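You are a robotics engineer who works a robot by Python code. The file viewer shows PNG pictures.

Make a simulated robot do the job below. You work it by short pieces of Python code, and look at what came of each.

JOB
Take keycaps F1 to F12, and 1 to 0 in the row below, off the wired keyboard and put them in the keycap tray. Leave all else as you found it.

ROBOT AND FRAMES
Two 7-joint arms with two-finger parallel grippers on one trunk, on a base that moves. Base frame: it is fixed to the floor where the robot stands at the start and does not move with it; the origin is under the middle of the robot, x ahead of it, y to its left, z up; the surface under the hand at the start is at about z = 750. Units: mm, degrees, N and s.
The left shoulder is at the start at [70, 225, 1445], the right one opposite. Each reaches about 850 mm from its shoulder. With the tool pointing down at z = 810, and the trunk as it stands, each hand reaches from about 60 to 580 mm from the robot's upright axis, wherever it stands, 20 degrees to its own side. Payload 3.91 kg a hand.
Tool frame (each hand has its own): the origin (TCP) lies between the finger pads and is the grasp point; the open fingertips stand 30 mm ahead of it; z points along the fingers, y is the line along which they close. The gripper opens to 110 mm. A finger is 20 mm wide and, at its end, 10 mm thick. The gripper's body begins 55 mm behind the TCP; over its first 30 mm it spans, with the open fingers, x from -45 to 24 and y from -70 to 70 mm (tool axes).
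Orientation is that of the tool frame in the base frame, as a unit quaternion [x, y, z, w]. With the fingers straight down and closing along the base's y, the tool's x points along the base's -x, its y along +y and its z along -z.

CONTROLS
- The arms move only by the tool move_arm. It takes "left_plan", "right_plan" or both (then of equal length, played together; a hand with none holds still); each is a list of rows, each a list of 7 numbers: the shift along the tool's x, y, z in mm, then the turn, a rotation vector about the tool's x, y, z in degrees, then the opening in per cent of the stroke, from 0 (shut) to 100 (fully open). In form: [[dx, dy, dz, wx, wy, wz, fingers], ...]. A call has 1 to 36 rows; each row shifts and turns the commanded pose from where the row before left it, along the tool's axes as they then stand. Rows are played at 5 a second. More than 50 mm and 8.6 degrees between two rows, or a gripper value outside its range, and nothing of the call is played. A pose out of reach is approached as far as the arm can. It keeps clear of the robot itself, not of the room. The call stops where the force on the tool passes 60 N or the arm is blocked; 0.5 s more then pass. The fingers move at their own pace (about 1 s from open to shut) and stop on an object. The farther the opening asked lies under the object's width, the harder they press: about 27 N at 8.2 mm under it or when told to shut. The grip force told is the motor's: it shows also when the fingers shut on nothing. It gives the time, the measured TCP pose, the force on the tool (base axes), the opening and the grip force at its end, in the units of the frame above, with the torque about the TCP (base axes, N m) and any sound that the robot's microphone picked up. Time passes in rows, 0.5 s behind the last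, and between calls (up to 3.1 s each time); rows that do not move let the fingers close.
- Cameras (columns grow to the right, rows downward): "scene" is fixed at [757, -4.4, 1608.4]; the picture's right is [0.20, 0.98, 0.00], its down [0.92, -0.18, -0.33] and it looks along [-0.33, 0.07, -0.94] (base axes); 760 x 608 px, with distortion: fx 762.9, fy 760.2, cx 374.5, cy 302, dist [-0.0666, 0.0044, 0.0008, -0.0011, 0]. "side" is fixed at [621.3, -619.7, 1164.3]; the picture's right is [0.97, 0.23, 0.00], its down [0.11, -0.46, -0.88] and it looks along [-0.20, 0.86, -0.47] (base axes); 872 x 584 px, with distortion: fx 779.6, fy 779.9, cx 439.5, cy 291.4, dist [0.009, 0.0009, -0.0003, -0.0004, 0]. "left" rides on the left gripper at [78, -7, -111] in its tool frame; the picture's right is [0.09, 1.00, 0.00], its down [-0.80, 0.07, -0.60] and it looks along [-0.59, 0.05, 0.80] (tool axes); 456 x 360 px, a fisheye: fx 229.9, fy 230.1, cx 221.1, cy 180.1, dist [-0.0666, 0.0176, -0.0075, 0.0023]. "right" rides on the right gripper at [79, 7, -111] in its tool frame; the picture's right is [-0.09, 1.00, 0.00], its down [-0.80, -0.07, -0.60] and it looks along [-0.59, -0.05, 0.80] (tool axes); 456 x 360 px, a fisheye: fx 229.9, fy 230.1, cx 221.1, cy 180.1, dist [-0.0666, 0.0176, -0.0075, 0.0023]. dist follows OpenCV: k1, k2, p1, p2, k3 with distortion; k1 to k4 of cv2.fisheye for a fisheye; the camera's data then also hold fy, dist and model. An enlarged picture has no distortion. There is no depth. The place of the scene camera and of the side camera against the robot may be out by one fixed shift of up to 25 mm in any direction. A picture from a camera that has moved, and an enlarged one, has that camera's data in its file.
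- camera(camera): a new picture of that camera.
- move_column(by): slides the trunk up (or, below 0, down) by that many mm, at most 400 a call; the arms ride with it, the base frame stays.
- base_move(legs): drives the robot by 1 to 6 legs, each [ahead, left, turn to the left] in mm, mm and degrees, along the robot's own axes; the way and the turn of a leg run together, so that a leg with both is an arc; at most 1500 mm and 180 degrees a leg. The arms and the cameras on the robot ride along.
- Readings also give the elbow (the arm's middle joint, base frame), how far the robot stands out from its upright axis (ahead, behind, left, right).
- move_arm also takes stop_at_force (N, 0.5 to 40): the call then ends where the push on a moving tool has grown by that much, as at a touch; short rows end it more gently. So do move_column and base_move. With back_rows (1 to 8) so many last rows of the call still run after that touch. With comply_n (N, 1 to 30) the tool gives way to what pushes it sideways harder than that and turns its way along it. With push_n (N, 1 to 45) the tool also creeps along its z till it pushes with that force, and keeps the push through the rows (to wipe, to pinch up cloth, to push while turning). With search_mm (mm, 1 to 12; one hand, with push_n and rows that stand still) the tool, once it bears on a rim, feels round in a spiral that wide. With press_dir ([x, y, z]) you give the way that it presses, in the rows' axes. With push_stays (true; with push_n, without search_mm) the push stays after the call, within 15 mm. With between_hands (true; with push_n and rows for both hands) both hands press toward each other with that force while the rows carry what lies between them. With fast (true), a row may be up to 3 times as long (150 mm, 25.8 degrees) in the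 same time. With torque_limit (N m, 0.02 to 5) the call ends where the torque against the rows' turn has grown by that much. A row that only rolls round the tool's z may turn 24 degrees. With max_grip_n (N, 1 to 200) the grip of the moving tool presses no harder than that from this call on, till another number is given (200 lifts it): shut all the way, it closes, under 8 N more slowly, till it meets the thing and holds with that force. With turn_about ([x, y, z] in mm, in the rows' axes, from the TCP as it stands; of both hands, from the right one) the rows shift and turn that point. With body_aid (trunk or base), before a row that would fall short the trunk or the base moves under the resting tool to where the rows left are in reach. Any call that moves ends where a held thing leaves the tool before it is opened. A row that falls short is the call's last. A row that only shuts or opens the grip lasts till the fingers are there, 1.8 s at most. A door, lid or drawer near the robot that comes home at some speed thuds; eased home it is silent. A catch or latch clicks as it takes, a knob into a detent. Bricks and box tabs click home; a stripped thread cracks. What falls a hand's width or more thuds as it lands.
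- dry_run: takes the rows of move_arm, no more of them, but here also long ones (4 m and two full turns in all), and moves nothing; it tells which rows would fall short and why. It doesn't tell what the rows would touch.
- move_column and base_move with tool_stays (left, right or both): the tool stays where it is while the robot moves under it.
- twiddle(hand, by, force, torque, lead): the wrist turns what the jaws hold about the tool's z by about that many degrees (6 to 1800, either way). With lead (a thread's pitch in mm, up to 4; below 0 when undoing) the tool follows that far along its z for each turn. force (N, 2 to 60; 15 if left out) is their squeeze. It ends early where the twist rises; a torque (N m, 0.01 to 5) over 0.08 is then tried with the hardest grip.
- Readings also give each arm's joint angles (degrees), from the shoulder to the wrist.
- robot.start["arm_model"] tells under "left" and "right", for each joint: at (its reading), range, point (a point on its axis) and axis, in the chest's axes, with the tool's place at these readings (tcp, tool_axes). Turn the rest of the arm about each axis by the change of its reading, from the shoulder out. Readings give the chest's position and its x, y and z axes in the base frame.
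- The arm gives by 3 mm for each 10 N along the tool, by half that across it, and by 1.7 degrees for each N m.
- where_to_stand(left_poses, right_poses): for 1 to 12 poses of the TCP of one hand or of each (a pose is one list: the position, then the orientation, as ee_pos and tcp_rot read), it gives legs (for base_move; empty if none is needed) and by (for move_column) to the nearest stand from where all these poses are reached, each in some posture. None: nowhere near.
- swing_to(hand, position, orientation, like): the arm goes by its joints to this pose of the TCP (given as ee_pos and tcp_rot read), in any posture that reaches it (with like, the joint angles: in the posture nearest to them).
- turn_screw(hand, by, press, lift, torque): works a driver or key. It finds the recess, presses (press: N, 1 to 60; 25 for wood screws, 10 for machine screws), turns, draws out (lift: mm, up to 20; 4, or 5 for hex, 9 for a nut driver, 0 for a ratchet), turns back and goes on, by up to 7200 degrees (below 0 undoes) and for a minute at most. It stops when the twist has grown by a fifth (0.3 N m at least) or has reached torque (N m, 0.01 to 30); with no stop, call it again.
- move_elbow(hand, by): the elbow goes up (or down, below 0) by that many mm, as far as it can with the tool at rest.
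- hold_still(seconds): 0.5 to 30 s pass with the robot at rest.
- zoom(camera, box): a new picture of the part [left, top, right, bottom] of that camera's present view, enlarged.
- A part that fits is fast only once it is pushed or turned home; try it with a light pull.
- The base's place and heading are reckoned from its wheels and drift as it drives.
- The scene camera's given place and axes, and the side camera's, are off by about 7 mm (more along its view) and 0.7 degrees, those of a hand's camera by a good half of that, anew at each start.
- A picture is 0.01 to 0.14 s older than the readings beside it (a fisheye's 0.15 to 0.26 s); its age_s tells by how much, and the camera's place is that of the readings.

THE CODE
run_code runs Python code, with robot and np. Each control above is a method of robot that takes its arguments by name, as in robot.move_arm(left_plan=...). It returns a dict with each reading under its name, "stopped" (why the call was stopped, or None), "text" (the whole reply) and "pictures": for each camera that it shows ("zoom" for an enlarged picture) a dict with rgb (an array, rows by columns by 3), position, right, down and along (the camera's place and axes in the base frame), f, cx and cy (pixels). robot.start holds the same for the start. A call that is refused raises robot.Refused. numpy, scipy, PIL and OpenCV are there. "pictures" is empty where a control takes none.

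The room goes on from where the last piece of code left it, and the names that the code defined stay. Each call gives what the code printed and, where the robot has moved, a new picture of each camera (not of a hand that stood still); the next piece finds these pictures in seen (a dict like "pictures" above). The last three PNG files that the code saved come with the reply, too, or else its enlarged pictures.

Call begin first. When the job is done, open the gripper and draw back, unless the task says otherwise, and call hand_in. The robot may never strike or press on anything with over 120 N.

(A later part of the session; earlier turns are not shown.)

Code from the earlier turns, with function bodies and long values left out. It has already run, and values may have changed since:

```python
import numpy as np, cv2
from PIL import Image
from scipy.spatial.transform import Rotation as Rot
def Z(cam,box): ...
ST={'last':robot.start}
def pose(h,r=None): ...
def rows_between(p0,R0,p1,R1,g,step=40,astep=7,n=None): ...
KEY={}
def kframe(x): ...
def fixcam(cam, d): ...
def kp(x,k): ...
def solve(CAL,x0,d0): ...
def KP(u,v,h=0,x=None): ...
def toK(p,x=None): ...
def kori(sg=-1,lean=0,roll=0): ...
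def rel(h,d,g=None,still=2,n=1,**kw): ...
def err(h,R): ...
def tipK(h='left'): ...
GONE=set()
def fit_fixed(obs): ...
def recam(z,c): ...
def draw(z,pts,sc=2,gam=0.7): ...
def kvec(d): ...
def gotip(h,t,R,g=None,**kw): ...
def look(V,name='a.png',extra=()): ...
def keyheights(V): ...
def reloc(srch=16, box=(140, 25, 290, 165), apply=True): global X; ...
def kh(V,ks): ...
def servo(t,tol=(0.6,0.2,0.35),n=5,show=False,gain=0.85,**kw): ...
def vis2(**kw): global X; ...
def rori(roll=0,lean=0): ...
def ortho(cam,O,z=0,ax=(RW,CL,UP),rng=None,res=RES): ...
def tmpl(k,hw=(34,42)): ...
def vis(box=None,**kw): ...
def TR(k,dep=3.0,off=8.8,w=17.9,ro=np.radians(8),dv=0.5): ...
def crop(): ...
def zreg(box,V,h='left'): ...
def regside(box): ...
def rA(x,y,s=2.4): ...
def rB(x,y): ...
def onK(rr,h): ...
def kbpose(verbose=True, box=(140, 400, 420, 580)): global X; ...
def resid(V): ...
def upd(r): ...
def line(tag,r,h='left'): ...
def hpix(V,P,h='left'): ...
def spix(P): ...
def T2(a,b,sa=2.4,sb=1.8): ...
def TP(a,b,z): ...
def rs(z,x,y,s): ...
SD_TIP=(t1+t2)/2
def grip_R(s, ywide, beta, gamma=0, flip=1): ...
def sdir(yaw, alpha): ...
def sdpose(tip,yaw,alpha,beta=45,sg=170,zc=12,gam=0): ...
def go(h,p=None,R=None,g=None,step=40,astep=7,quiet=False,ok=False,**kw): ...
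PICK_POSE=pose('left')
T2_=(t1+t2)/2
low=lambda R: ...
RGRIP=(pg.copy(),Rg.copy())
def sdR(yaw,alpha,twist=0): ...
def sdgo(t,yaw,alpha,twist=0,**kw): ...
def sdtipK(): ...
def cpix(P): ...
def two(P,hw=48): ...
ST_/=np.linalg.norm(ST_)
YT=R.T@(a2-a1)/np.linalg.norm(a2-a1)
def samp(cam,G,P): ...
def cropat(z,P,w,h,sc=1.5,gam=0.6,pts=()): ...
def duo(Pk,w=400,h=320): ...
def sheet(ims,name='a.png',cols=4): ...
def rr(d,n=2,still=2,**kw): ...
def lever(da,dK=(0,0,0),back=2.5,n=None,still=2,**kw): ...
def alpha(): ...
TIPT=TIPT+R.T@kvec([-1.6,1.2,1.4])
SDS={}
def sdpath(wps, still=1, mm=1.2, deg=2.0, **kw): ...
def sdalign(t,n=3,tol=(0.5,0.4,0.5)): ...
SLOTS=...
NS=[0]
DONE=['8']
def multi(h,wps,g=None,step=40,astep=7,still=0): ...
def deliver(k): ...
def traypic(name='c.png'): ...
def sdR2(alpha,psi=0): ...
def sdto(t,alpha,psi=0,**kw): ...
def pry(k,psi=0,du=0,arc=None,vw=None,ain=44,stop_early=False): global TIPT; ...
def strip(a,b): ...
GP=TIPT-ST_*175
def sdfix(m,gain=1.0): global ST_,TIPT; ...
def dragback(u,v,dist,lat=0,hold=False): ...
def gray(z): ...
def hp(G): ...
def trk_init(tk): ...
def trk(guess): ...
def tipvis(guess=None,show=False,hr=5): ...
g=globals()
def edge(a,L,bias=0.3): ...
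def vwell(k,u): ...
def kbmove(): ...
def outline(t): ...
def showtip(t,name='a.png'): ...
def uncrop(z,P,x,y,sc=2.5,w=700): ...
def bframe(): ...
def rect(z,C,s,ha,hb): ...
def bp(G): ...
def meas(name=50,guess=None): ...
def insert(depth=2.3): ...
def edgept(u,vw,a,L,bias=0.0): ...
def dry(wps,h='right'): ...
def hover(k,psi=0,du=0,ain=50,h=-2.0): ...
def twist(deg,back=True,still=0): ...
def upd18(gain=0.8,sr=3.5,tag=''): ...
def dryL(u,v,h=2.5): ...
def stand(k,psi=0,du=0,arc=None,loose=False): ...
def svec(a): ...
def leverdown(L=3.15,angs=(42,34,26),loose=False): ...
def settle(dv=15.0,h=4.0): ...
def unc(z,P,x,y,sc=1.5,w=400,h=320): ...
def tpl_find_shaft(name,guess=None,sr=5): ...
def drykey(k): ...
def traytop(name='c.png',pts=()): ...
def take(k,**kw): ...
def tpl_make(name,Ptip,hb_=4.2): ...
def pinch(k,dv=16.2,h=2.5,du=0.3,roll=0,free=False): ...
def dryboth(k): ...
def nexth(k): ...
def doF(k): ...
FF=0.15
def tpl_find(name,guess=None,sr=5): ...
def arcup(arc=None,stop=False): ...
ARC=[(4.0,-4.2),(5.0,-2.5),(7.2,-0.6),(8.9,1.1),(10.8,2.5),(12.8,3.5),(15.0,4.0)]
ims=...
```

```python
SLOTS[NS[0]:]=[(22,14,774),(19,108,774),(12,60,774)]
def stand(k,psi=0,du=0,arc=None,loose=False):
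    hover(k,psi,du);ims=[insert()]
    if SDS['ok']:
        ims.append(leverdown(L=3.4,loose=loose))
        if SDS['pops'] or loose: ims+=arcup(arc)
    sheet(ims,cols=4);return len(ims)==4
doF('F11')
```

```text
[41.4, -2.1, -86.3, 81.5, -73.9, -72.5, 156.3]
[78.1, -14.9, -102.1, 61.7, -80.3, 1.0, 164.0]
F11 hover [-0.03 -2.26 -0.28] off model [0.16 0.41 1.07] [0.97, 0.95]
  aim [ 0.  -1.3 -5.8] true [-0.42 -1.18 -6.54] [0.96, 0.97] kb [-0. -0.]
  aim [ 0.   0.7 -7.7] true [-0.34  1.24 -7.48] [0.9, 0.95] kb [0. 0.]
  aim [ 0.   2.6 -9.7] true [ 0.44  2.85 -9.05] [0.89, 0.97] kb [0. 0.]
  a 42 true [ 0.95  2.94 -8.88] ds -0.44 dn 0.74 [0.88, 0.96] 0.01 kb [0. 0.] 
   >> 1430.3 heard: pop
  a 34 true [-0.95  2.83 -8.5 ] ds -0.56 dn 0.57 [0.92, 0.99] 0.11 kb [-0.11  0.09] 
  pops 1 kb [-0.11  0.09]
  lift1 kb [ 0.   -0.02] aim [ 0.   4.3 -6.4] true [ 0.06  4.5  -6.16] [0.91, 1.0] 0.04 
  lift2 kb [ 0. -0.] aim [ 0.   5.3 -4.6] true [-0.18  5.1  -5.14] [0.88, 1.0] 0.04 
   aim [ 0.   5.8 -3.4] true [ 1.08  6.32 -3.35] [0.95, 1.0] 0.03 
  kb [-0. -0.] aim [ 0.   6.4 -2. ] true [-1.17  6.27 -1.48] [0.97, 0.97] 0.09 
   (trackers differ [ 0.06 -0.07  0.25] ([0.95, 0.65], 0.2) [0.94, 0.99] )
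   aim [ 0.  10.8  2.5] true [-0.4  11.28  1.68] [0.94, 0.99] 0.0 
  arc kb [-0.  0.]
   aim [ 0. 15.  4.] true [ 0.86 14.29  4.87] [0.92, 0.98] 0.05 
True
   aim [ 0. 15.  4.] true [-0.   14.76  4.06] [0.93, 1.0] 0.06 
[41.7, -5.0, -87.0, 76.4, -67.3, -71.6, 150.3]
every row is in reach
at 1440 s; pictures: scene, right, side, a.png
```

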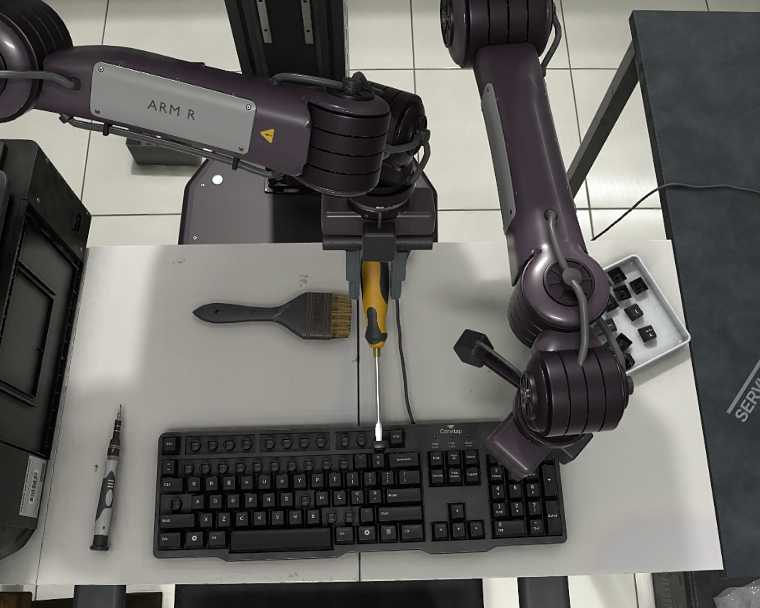

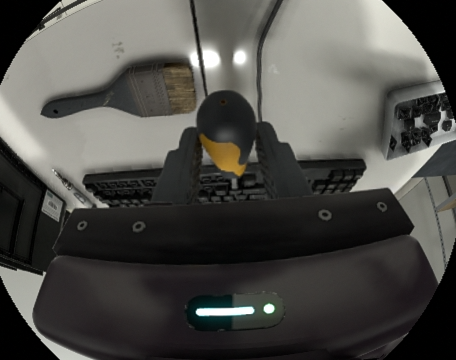

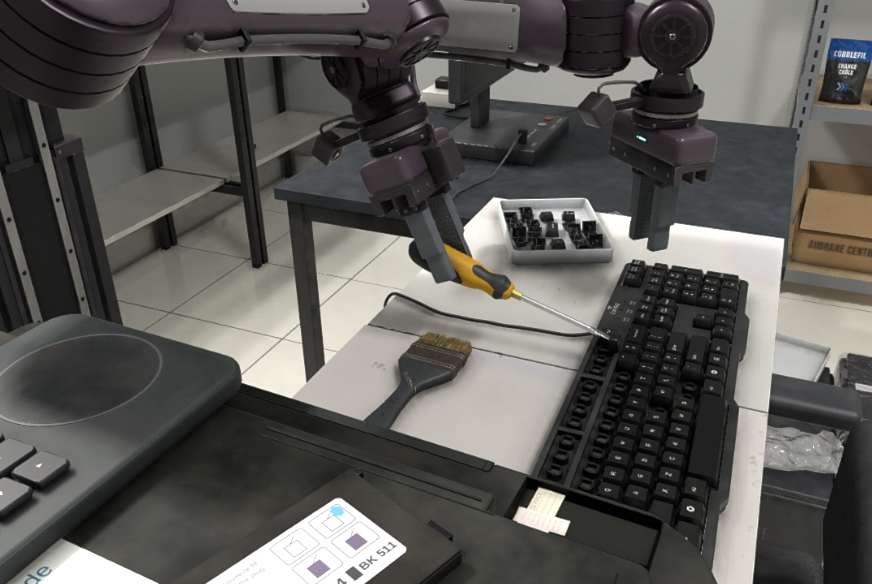

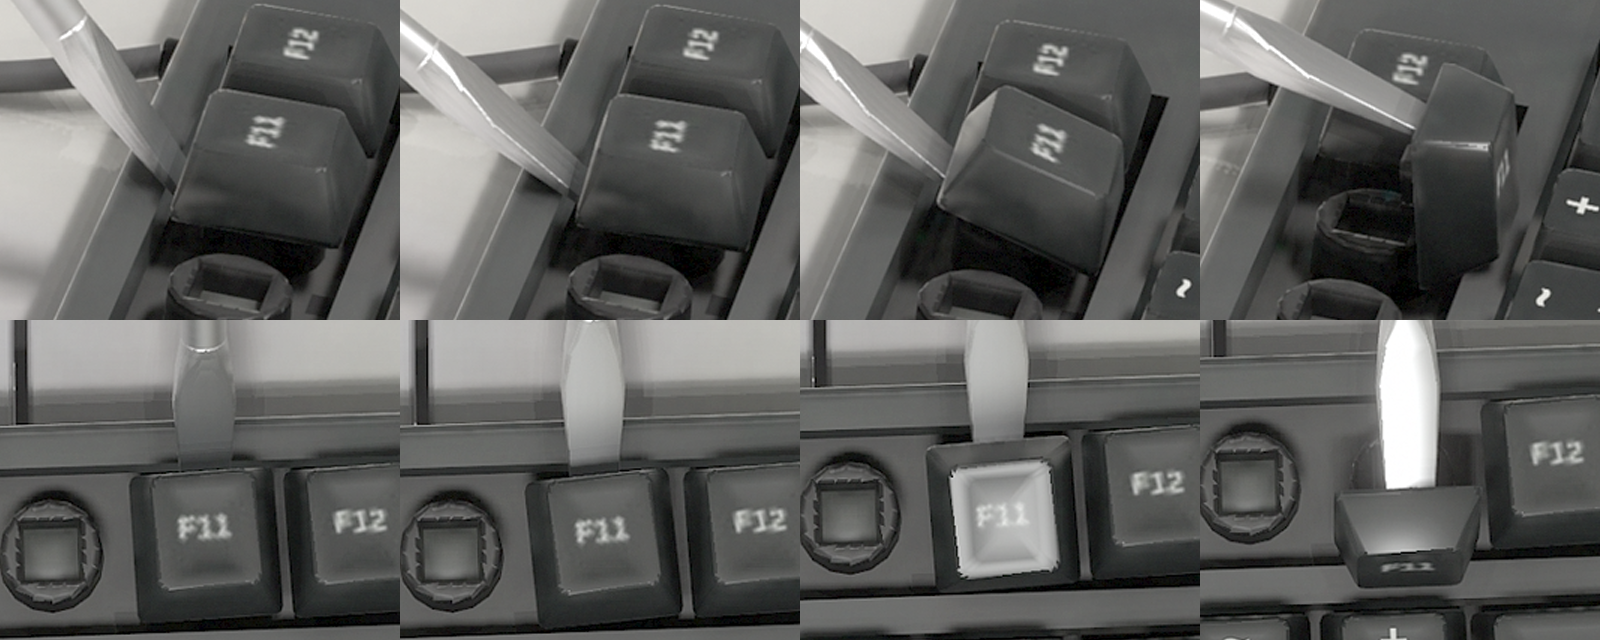

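```python
take('F11',du=0.6,h=2.7);traypic('c.png')
uu=KEY['F12'][0];v=vwell('F12',uu)
for psi in (0,5,-5,8,-8):
    R1=sdR2(50,psi);print(psi,toK(KP(uu,v,0)-R1@TIPT),dry([((200,-5,11),18,0),((200,-5,10),50,0),((uu,v-8,8),50,psi),((uu,v+5,-12),50,psi),((uu,v+4,-8),34,psi),((uu,v+6,-2),18,psi),((uu,v+15,4),18,psi),((uu,v-8,9),18,psi)]))
```

```text
F11 tip [203.08   4.18   2.3 ] w 17.3 6.5
delivered F11 slot (22, 14) n 21
0 [ 222.99 -118.77  149.  ] right hand would fall short: row 7 (row 7: the arm would meet the robot's body; short by 15.0 mm and 0.0 degrees; another posture of the arm reaches the last pose; with body_aid the robot looks for a place from which the rows are in reach)
5 [ 207.05 -118.4   148.63] every row is in reach
-5 [ 238.92 -118.23  148.3 ] right hand would fall short: row 6, 7 (row 6: the arm would meet the robot's body; short by 25.0 mm and 3.0 degrees; another posture of the arm reaches the last pose; with body_aid the robot looks for a place from which the rows are in reach)
8 [ 197.53 -117.75  147.91] every row is in reach
-8 [ 248.42 -117.48  147.38] right hand would fall short: row 6, 7, 8 (row 6: the arm would meet the robot's body; short by 11.0 mm and 2.0 degrees; no clear posture reaches the last pose from here; it does with the base 71.0 mm ahead and 71.0 to the left; it does with the tool turned by [12.0, 8.0, 4.0] degrees about the base axes; with body_aid the robot looks for a place from which the rows are in reach)
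at 1463 s; pictures: scene, right, side, b.png, c.png
```

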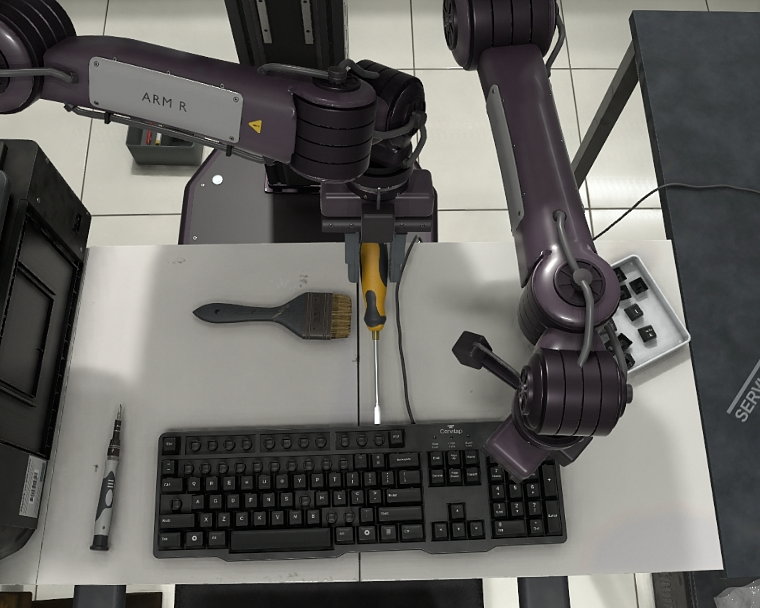

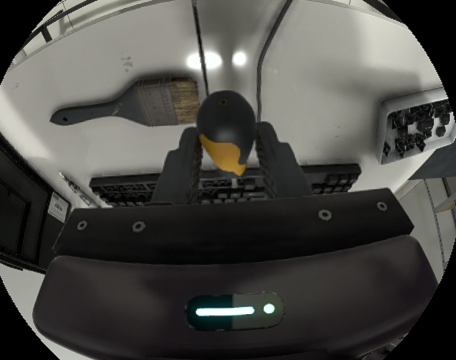

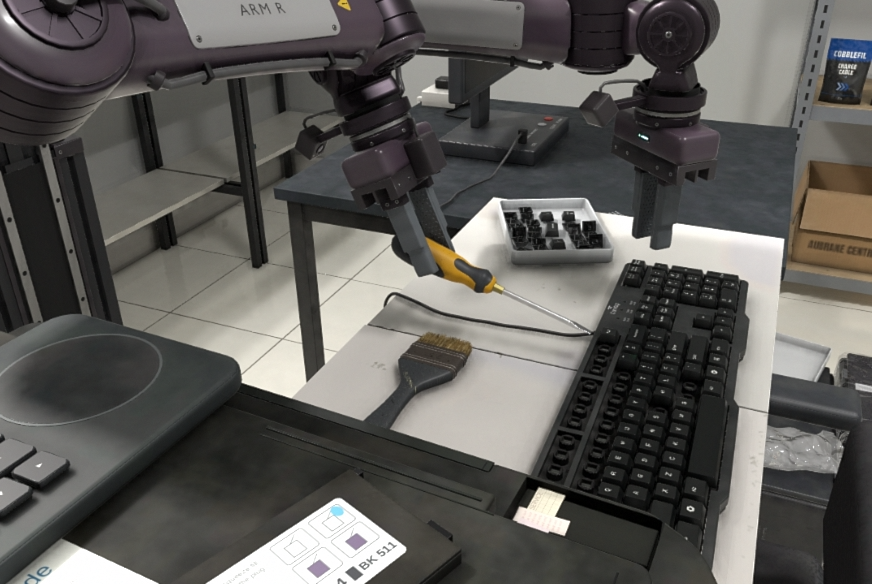

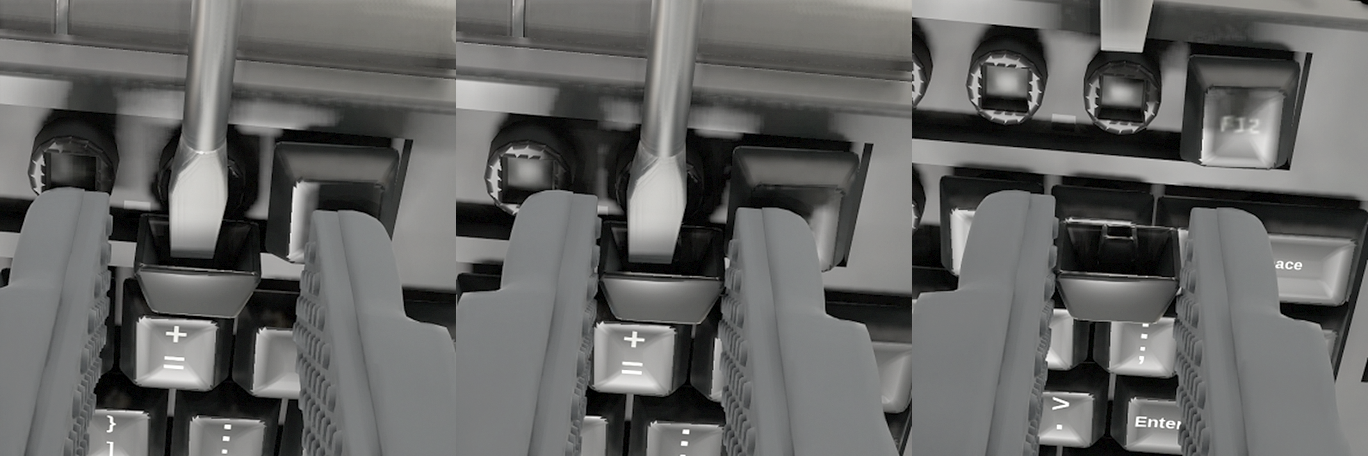

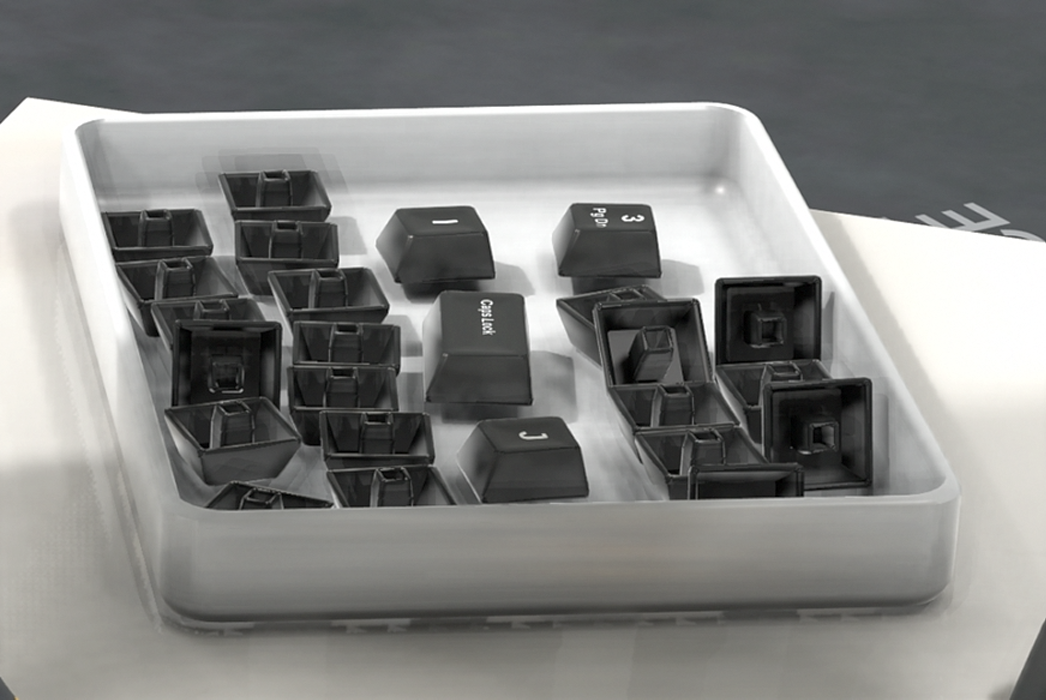

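```python
psi=6.5;t0=sdtipK()
sdto([t0[0],-5,11],18,step=10);r=upd(robot.move_elbow(hand='right',by=25));t0=sdtipK();sdto([t0[0]-4,t0[1],10],50,step=15,astep=3)
sdto([uu,v-8,9],50,psi,step=8,astep=2);print(ST['last']['right_joint angles'])
ok=stand('F12',psi=psi);print(ok)
if ok: settle()
print(ST['last']['right_joint angles']);print(dryL(SDS['u'],SDS['vw']+16.2))
```

```text
[77.5, -11.1, -101.6, 64.9, -76.2, 1.1, 158.6]
F12 hover [-0.76 -3.15 -2.5 ] off model [-0.39  0.3  -0.33] [0.92, 0.94]
  aim [ 0.  -1.3 -5.8] true [-0.73 -1.42 -5.03] [0.92, 0.96] kb [0. 0.]
  aim [ 0.   0.7 -7.7] true [-0.23  1.34 -7.54] [0.86, 0.93] kb [ 0. -0.]
  aim [ 0.   2.6 -9.7] true [ 0.38  2.88 -9.41] [0.83, 0.94] kb [0. 0.]
  a 42 true [-0.62  2.66 -9.05] ds -0.53 dn 0.44 [0.8, 0.97] 0.08 kb [-0. -0.] 
   >> 1477.6 heard: pop
   (trackers differ [0.08 0.15 0.18] ([0.88, 0.7], 0.11) [0.86, 0.9] )
  a 34 true [ 1.52  2.44 -8.68] ds -0.77 dn 0.20 [0.86, 0.9] 0.0 kb [0.03 0.06] 
  pops 1 kb [0.03 0.06]
  lift1 kb [-0.02 -0.05] aim [ 0.   4.3 -6.4] true [-0.31  4.85 -5.77] [0.84, 0.89] 0.12 
   (trackers differ [-0.03  0.16  0.36] ([0.85, 0.72], 0.11) [0.84, 0.88] )
  lift2 kb [-0. -0.] aim [ 0.   5.3 -4.6] true [-0.24  4.74 -3.95] [0.84, 0.88] 0.0 
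   aim [ 0.   5.8 -3.4] true [ 0.32  6.63 -3.92] [0.93, 0.94] 0.09 
  kb [ 0. -0.] aim [ 0.   6.4 -2. ] true [ 0.18  6.1  -1.32] [0.92, 0.95] 0.13 
   (trackers differ [-0.01  0.24  0.39] ([0.91, 0.63], 0.13) [0.9, 0.93] )
   aim [ 0.  10.8  2.5] true [-0.69  9.91  1.34] [0.9, 0.93] 0.0 
  arc kb [-0. -0.]
   (trackers differ [-0.12  0.17  0.59] ([0.88, 0.64], 0.12) [0.89, 0.92] )
   aim [ 0. 15.  4.] true [-0.32 14.88  4.53] [0.89, 0.92] 0.0 
True
[48.0, -1.9, -93.8, 81.3, -63.2, -63.0, 148.6]
every row is in reach
at 1486 s; pictures: scene, right, side, a.png
```

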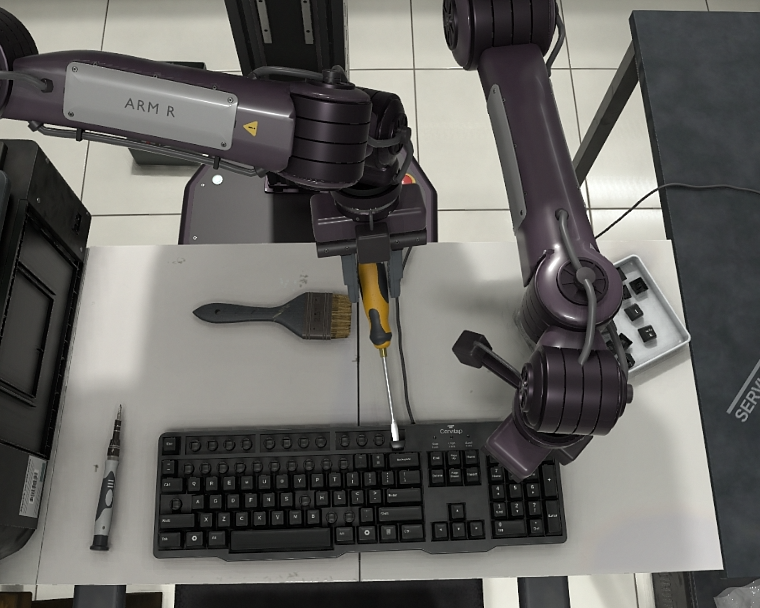

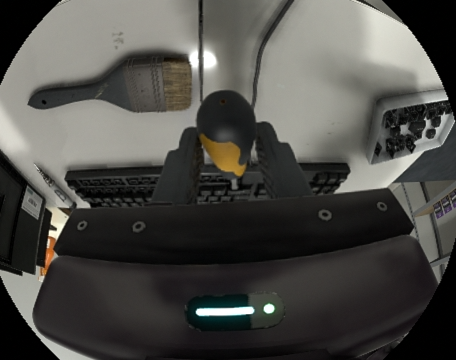

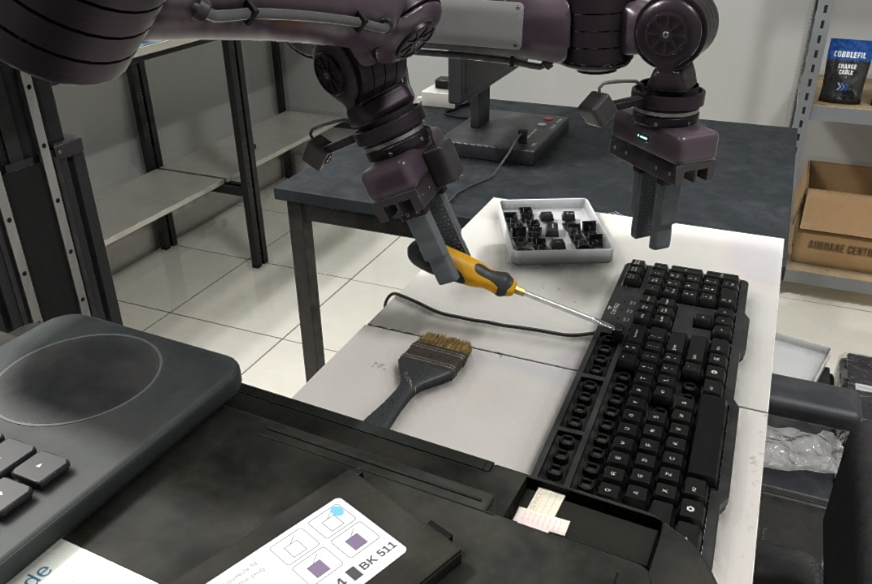

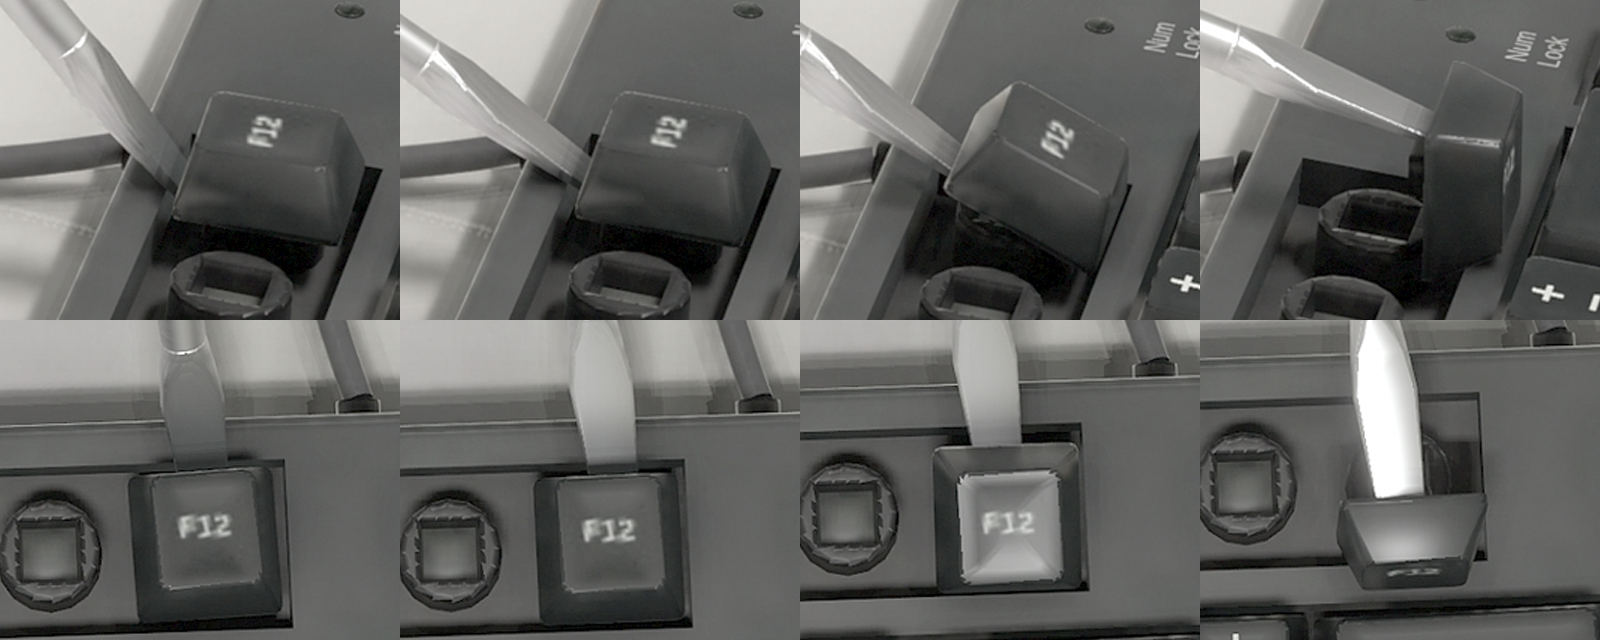

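```python
ims=pinch('F12',du=0.9,h=2.7);sheet(ims,'b.png',cols=3);traytop(pts=[TP(a,b,760) for a,b,z in [(19,108,0),(14,62,0),(146,78,0),(146,104,0),(120,110,0)]])
```

```text
F12 tip [221.99   4.34   3.16] w 17.3 2.9
at 1497 s; pictures: scene, right, left, side, b.png, c.png
```

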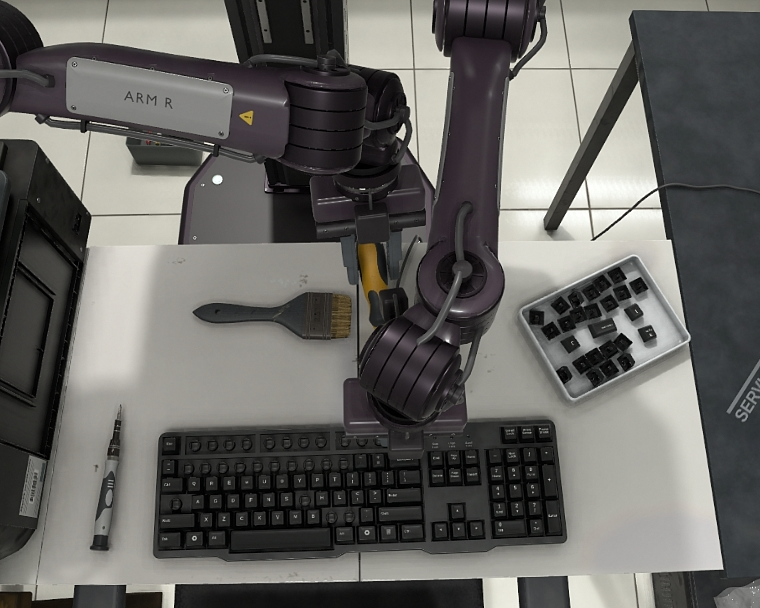

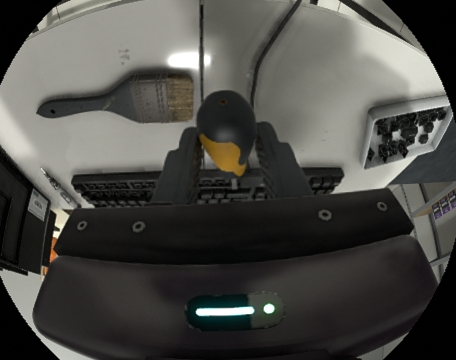

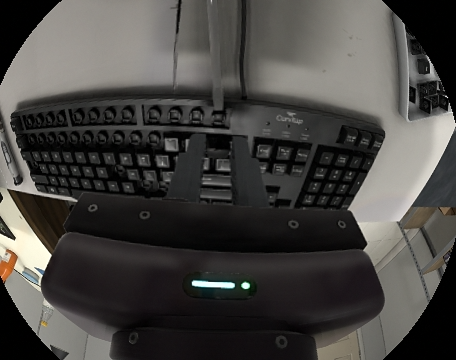

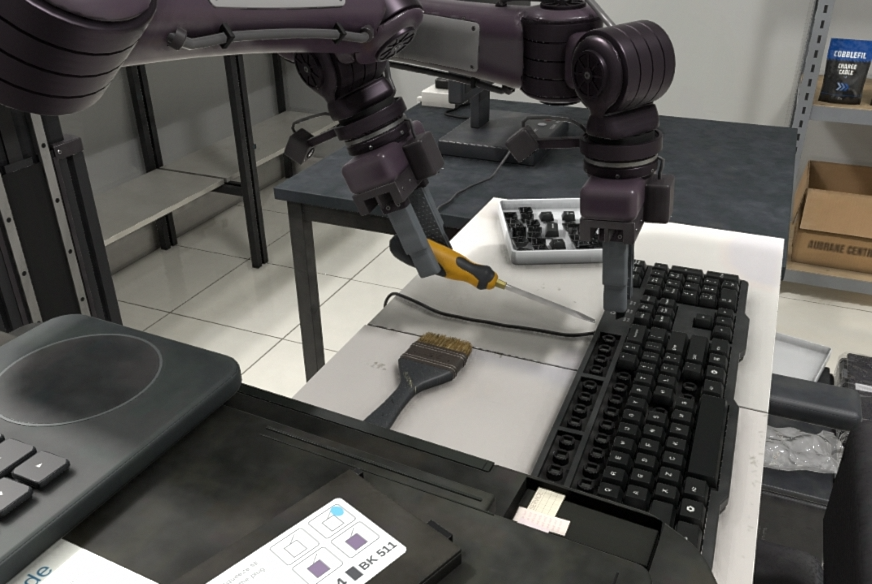

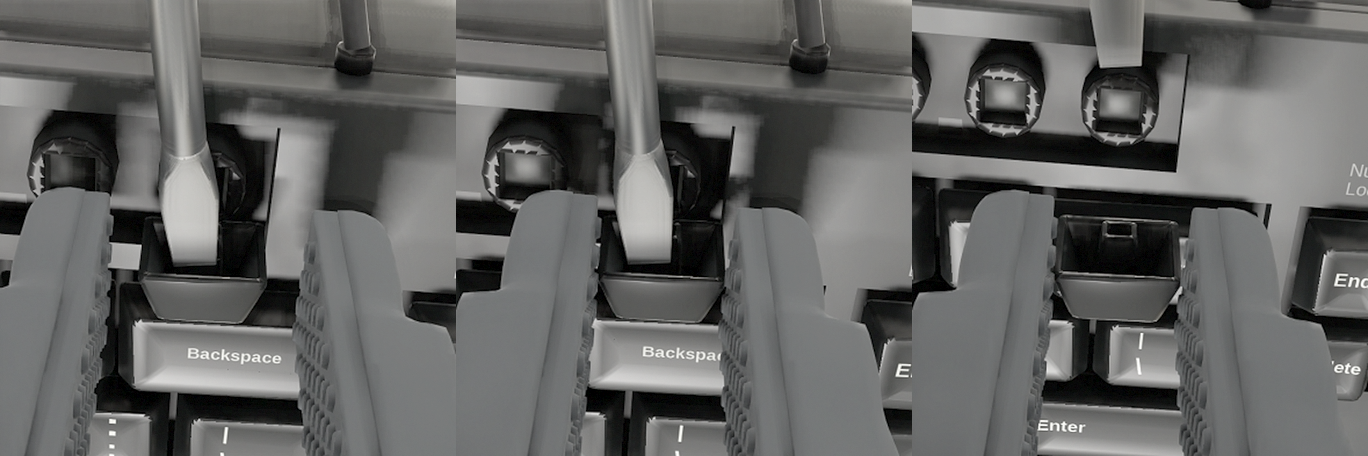

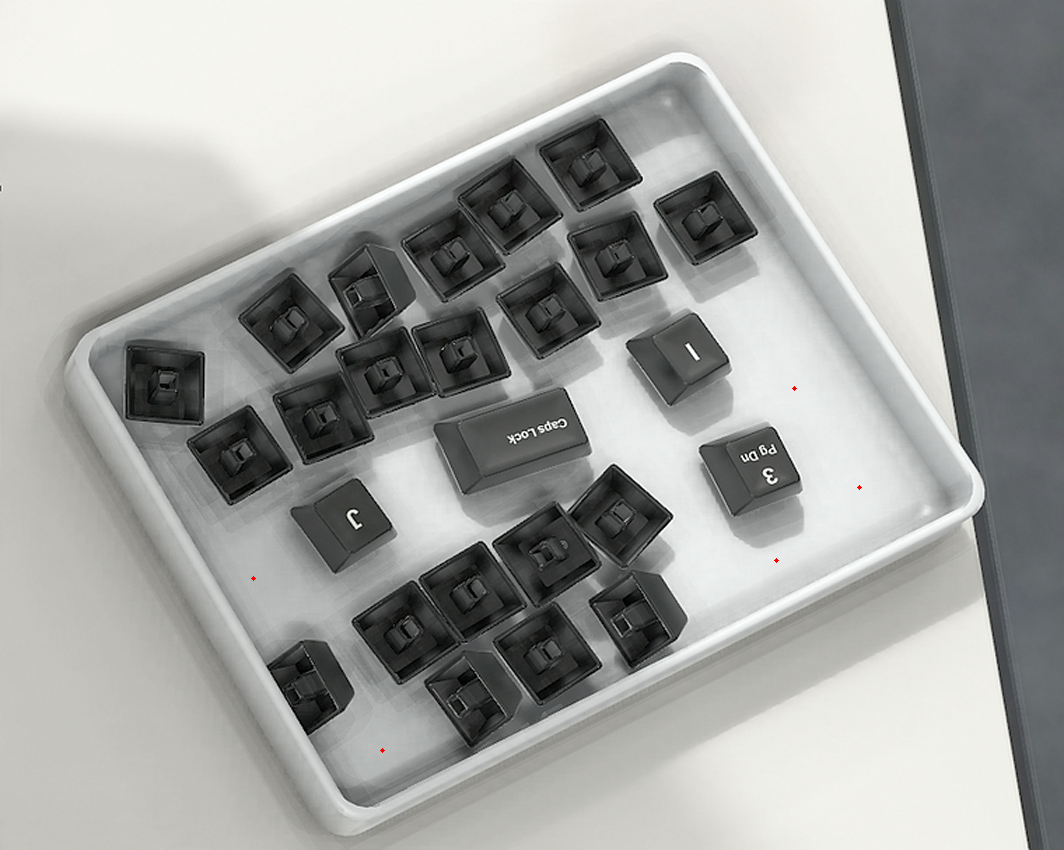

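```python
deliver('F12');traypic('c.png');kbpose();print(sorted(DONE),len(DONE))
for n in ['SD_TIP','SD_DIR','RGRIP','T2_','S2_','REL_POSE','RREL','PICK_POSE','RPICK']:
    print(n,g.get(n))
print(TIPT,ST_,YT,GP)
s0=robot.start['pictures']['scene']['rgb'];Image.fromarray(cv2.resize(s0,None,fx=1.6,fy=1.6,interpolation=cv2.INTER_CUBIC)).save('a.png')
```

```text
delivered F12 slot (19, 108) n 22
kb 33 [ 0.01  0.02 -0.  ] 0.04 off start [-3.63  9.91] [-4.11 -9.79]
['0', '1', '2', '3', '4', '5', '6', '7', '8', '9', 'F1', 'F10', 'F11', 'F12', 'F2', 'F3', 'F4', 'F5', 'F6', 'F7', 'F8', 'F9'] 22
SD_TIP [525.11  14.29 757.59]
SD_DIR [-0.31 -0.95 -0.06]
RGRIP (array([424.3, 135.1, 783.5]), array([[-0.76, -0.19,  0.63],
       [-0.15,  0.98,  0.12],
       [-0.64, -0.  , -0.77]]))
T2_ [600.08 169.27 758.71]
S2_ [ 0.98  0.19 -0.05]
REL_POSE (array([448. , 143.5, 783.5]), array([[-0.98, -0.19, -0.  ],
       [-0.19,  0.98,  0.  ],
       [-0.  ,  0.  , -1.  ]]))
RREL [[-0.98 -0.18  0.  ]
 [-0.18  0.98  0.  ]
 [ 0.    0.   -1.  ]]
PICK_POSE (array([573.1, 162.7, 783.7]), array([[ 0.32,  0.95,  0.  ],
       [ 0.95, -0.32,  0.  ],
       [ 0.  ,  0.  , -1.  ]]))
RPICK [[ 0.31  0.95  0.  ]
 [ 0.95 -0.31  0.  ]
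 [ 0.    0.   -1.  ]]
[-126.4     1.86  133.42] [-0.74  0.02  0.67] [ 0.01  1.   -0.04] [ 5.14 -1.05 15.23]
at 1507 s; pictures: scene, left, side, c.png, a.png
```

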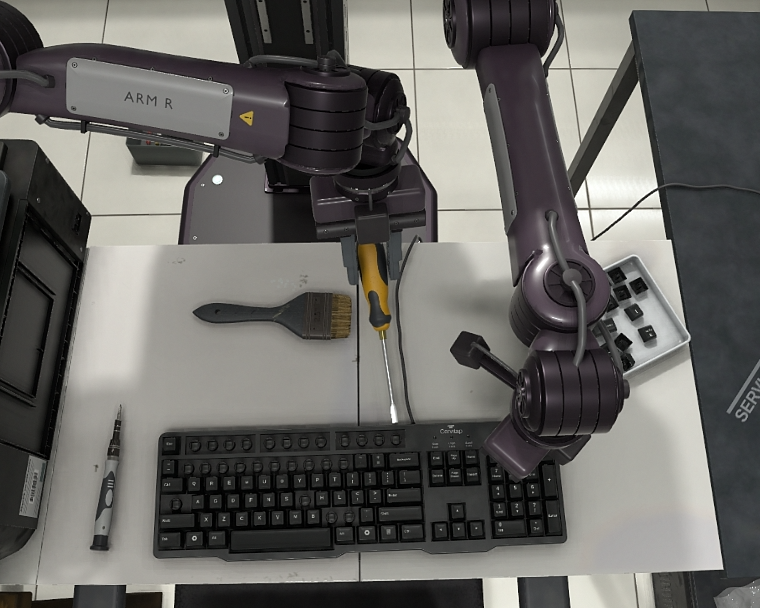

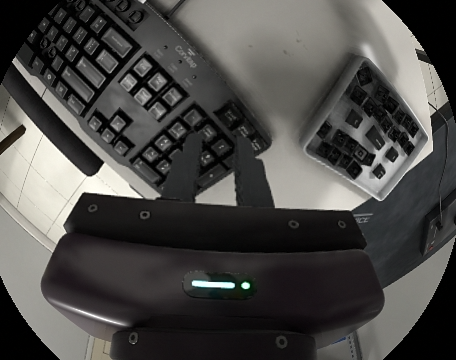

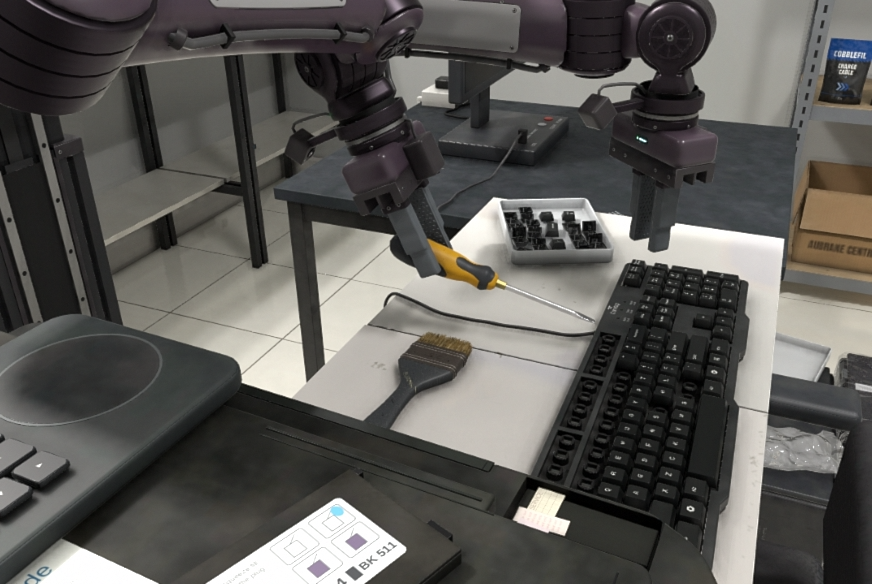

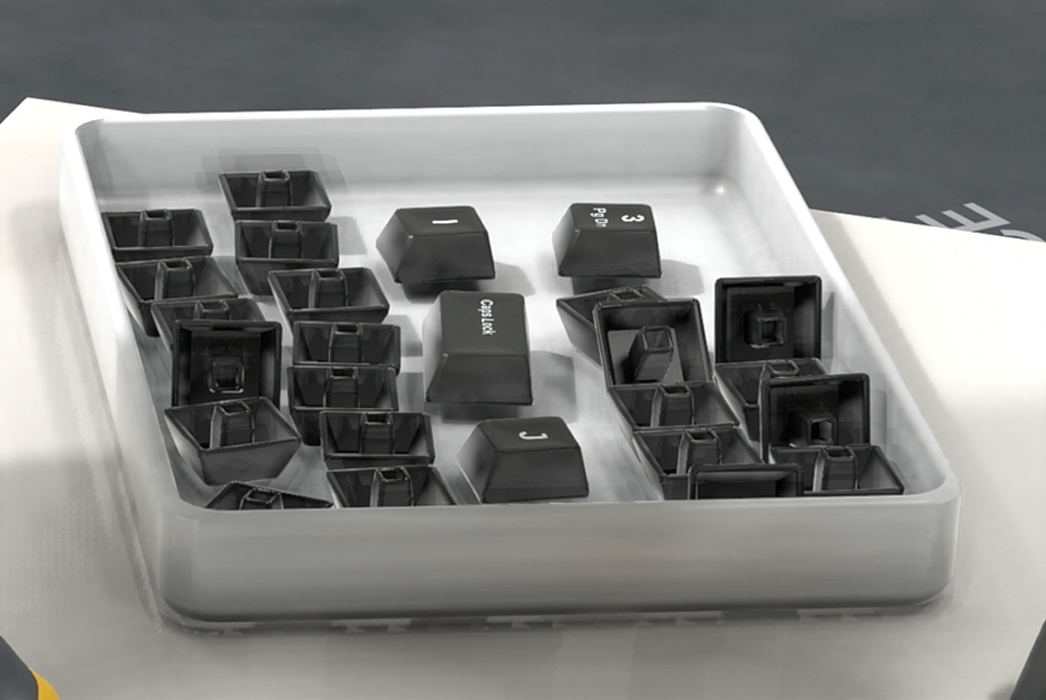

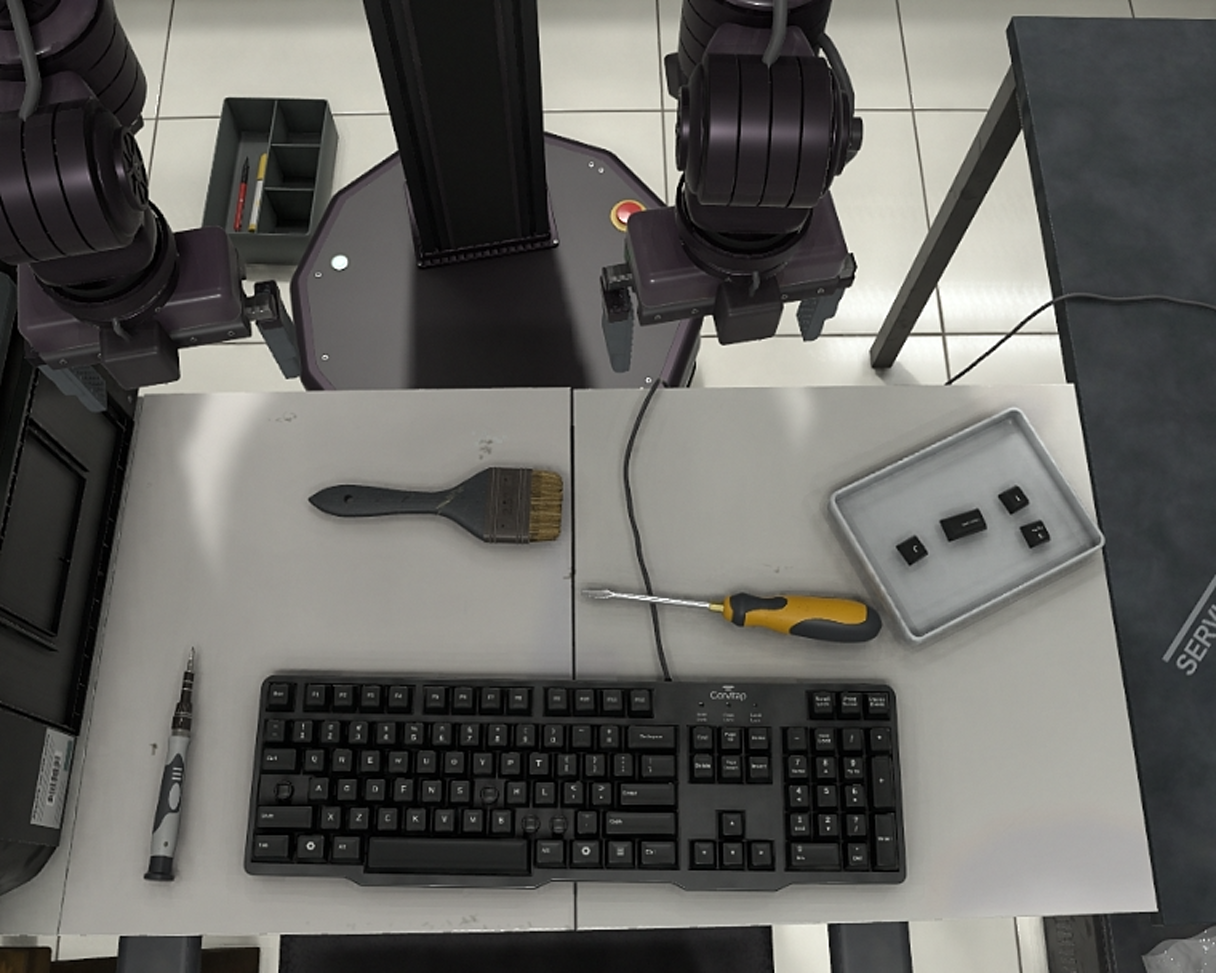

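```python
pg,Rg=RGRIP;print('orig tip in tool',Rg.T@(T2_-pg),'now',TIPT,'tip if same pose',pg+Rg@TIPT,'K',toK(pg+Rg@TIPT),'GP',pg+Rg@GP,toK(pg+Rg@GP))
print('orig sd tip K',toK(SD_TIP),'pick K',toK(PICK_POSE[0]),'tray corners K',[np.round(toK(TP(a,b,770)),0) for a,b in ((0,0),(0,122),(160,0))])
r=ST['last'];print(r['right_joint angles'],r['left_joint angles'],r['left_ee_pos'],r['left_elbow'],r['chest position'])
p,R=pose('right');rows=rows_between(p,R,p+[0,0,40],R,0)+rows_between(p+[0,0,40],R,pg+[0,0,90],Rg,0,40,6)+rows_between(pg+[0,0,90],Rg,pg,Rg,0,30)
print(len(rows),robot.dry_run(right_plan=rows)['text'])
print(robot.where_to_stand(right_poses=[[*map(float,pg),*map(float,Rot.from_matrix(Rg).as_quat())]])['text'])
```

```text
orig tip in tool [-121.98    0.47  133.42] now [-126.4     1.86  133.42] tip if same pose [603.16 171.3  761.53] K [354.75 -29.81 -14.19] GP [430.18 135.09 768.5 ] [ 293.1  -195.31   -7.97]
orig sd tip K [187.95 -83.37 -17.78] pick K [341.85 -58.35   7.86] tray corners K [array([ 369., -143.,   -6.]), array([419., -32.,  -6.]), array([ 514., -209.,   -7.])]
[43.4, -0.9, -90.6, 84.1, -65.0, -68.4, 147.6] [14.2, 2.2, 7.6, 78.1, -4.7, -92.3, 45.3] [642.5, 159.7, 846.2] [278.2, 189.0, 1042.6] [76.9, -14.1, 1328.8]
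8 right hand would fall short: row 5 (row 5: the arm would meet the other arm; short by 23.0 mm and 5.0 degrees; the last pose is in reach with the trunk moved by -350.0 mm; with body_aid the robot looks for a place from which the rows are in reach)
legs: [[0.0, 75.0, 0.0]]
by: 0.0
at 1507 s; pictures: scene, side
```

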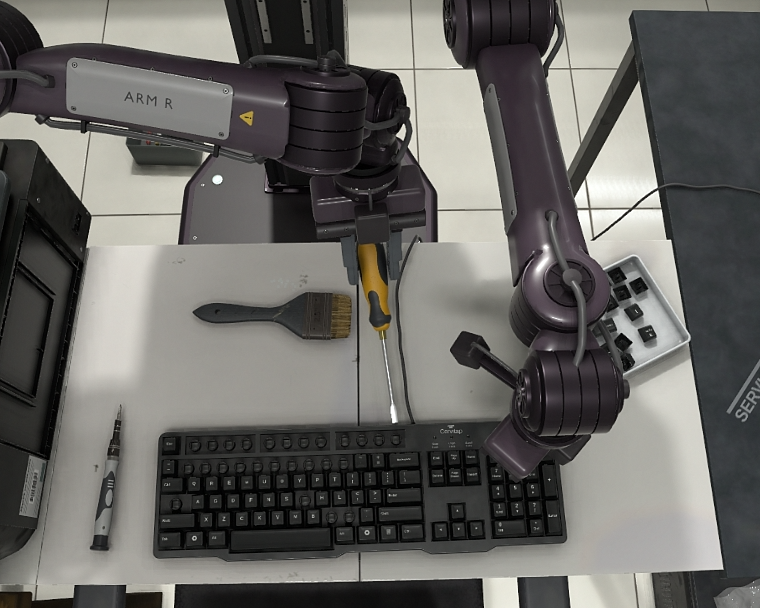

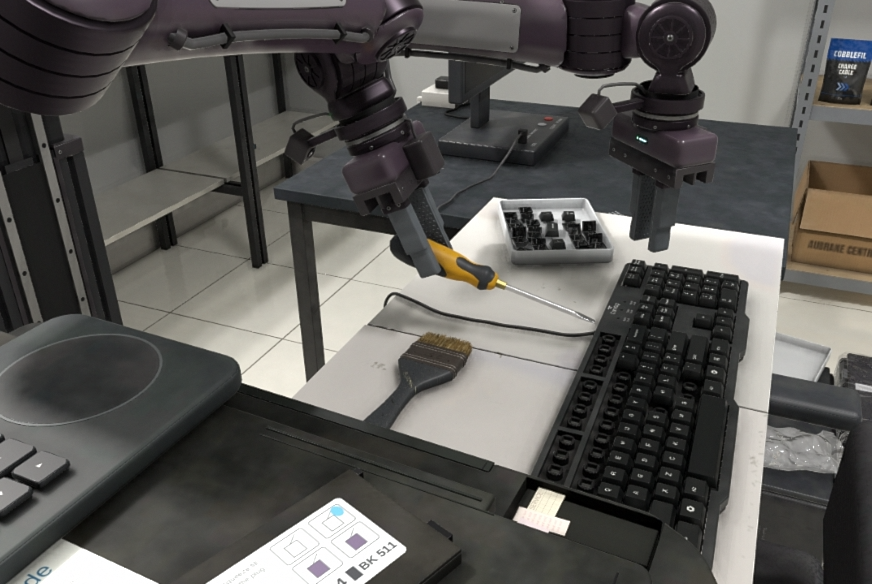

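```python
RI=rori(0,0);tp=lambda t:KP(*t)-30*RI[:,2]
multi('left',[(tp([368,-20,42]),RI),(tp([368,-38,20]),RI,20)],g=0.5,still=4)
r=go('left',tp([368,-38,-14]),RI,step=4,quiet=True,stop_at_force=3);print(r['stopped'],toK(pose('left')[0]+30*RI[:,2]))
kbpose()
Image.fromarray(draw(Z('side',[560,220,700,330]),[],1.2,0.7)).save('a.png')
```

```text
None [368.53 -35.59 -14.11]
kb 33 [0. 0. 0.] 0.04 off start [-3.62  9.91] [-4.11 -9.79]
at 1512 s; pictures: scene, left, side, a.png
```

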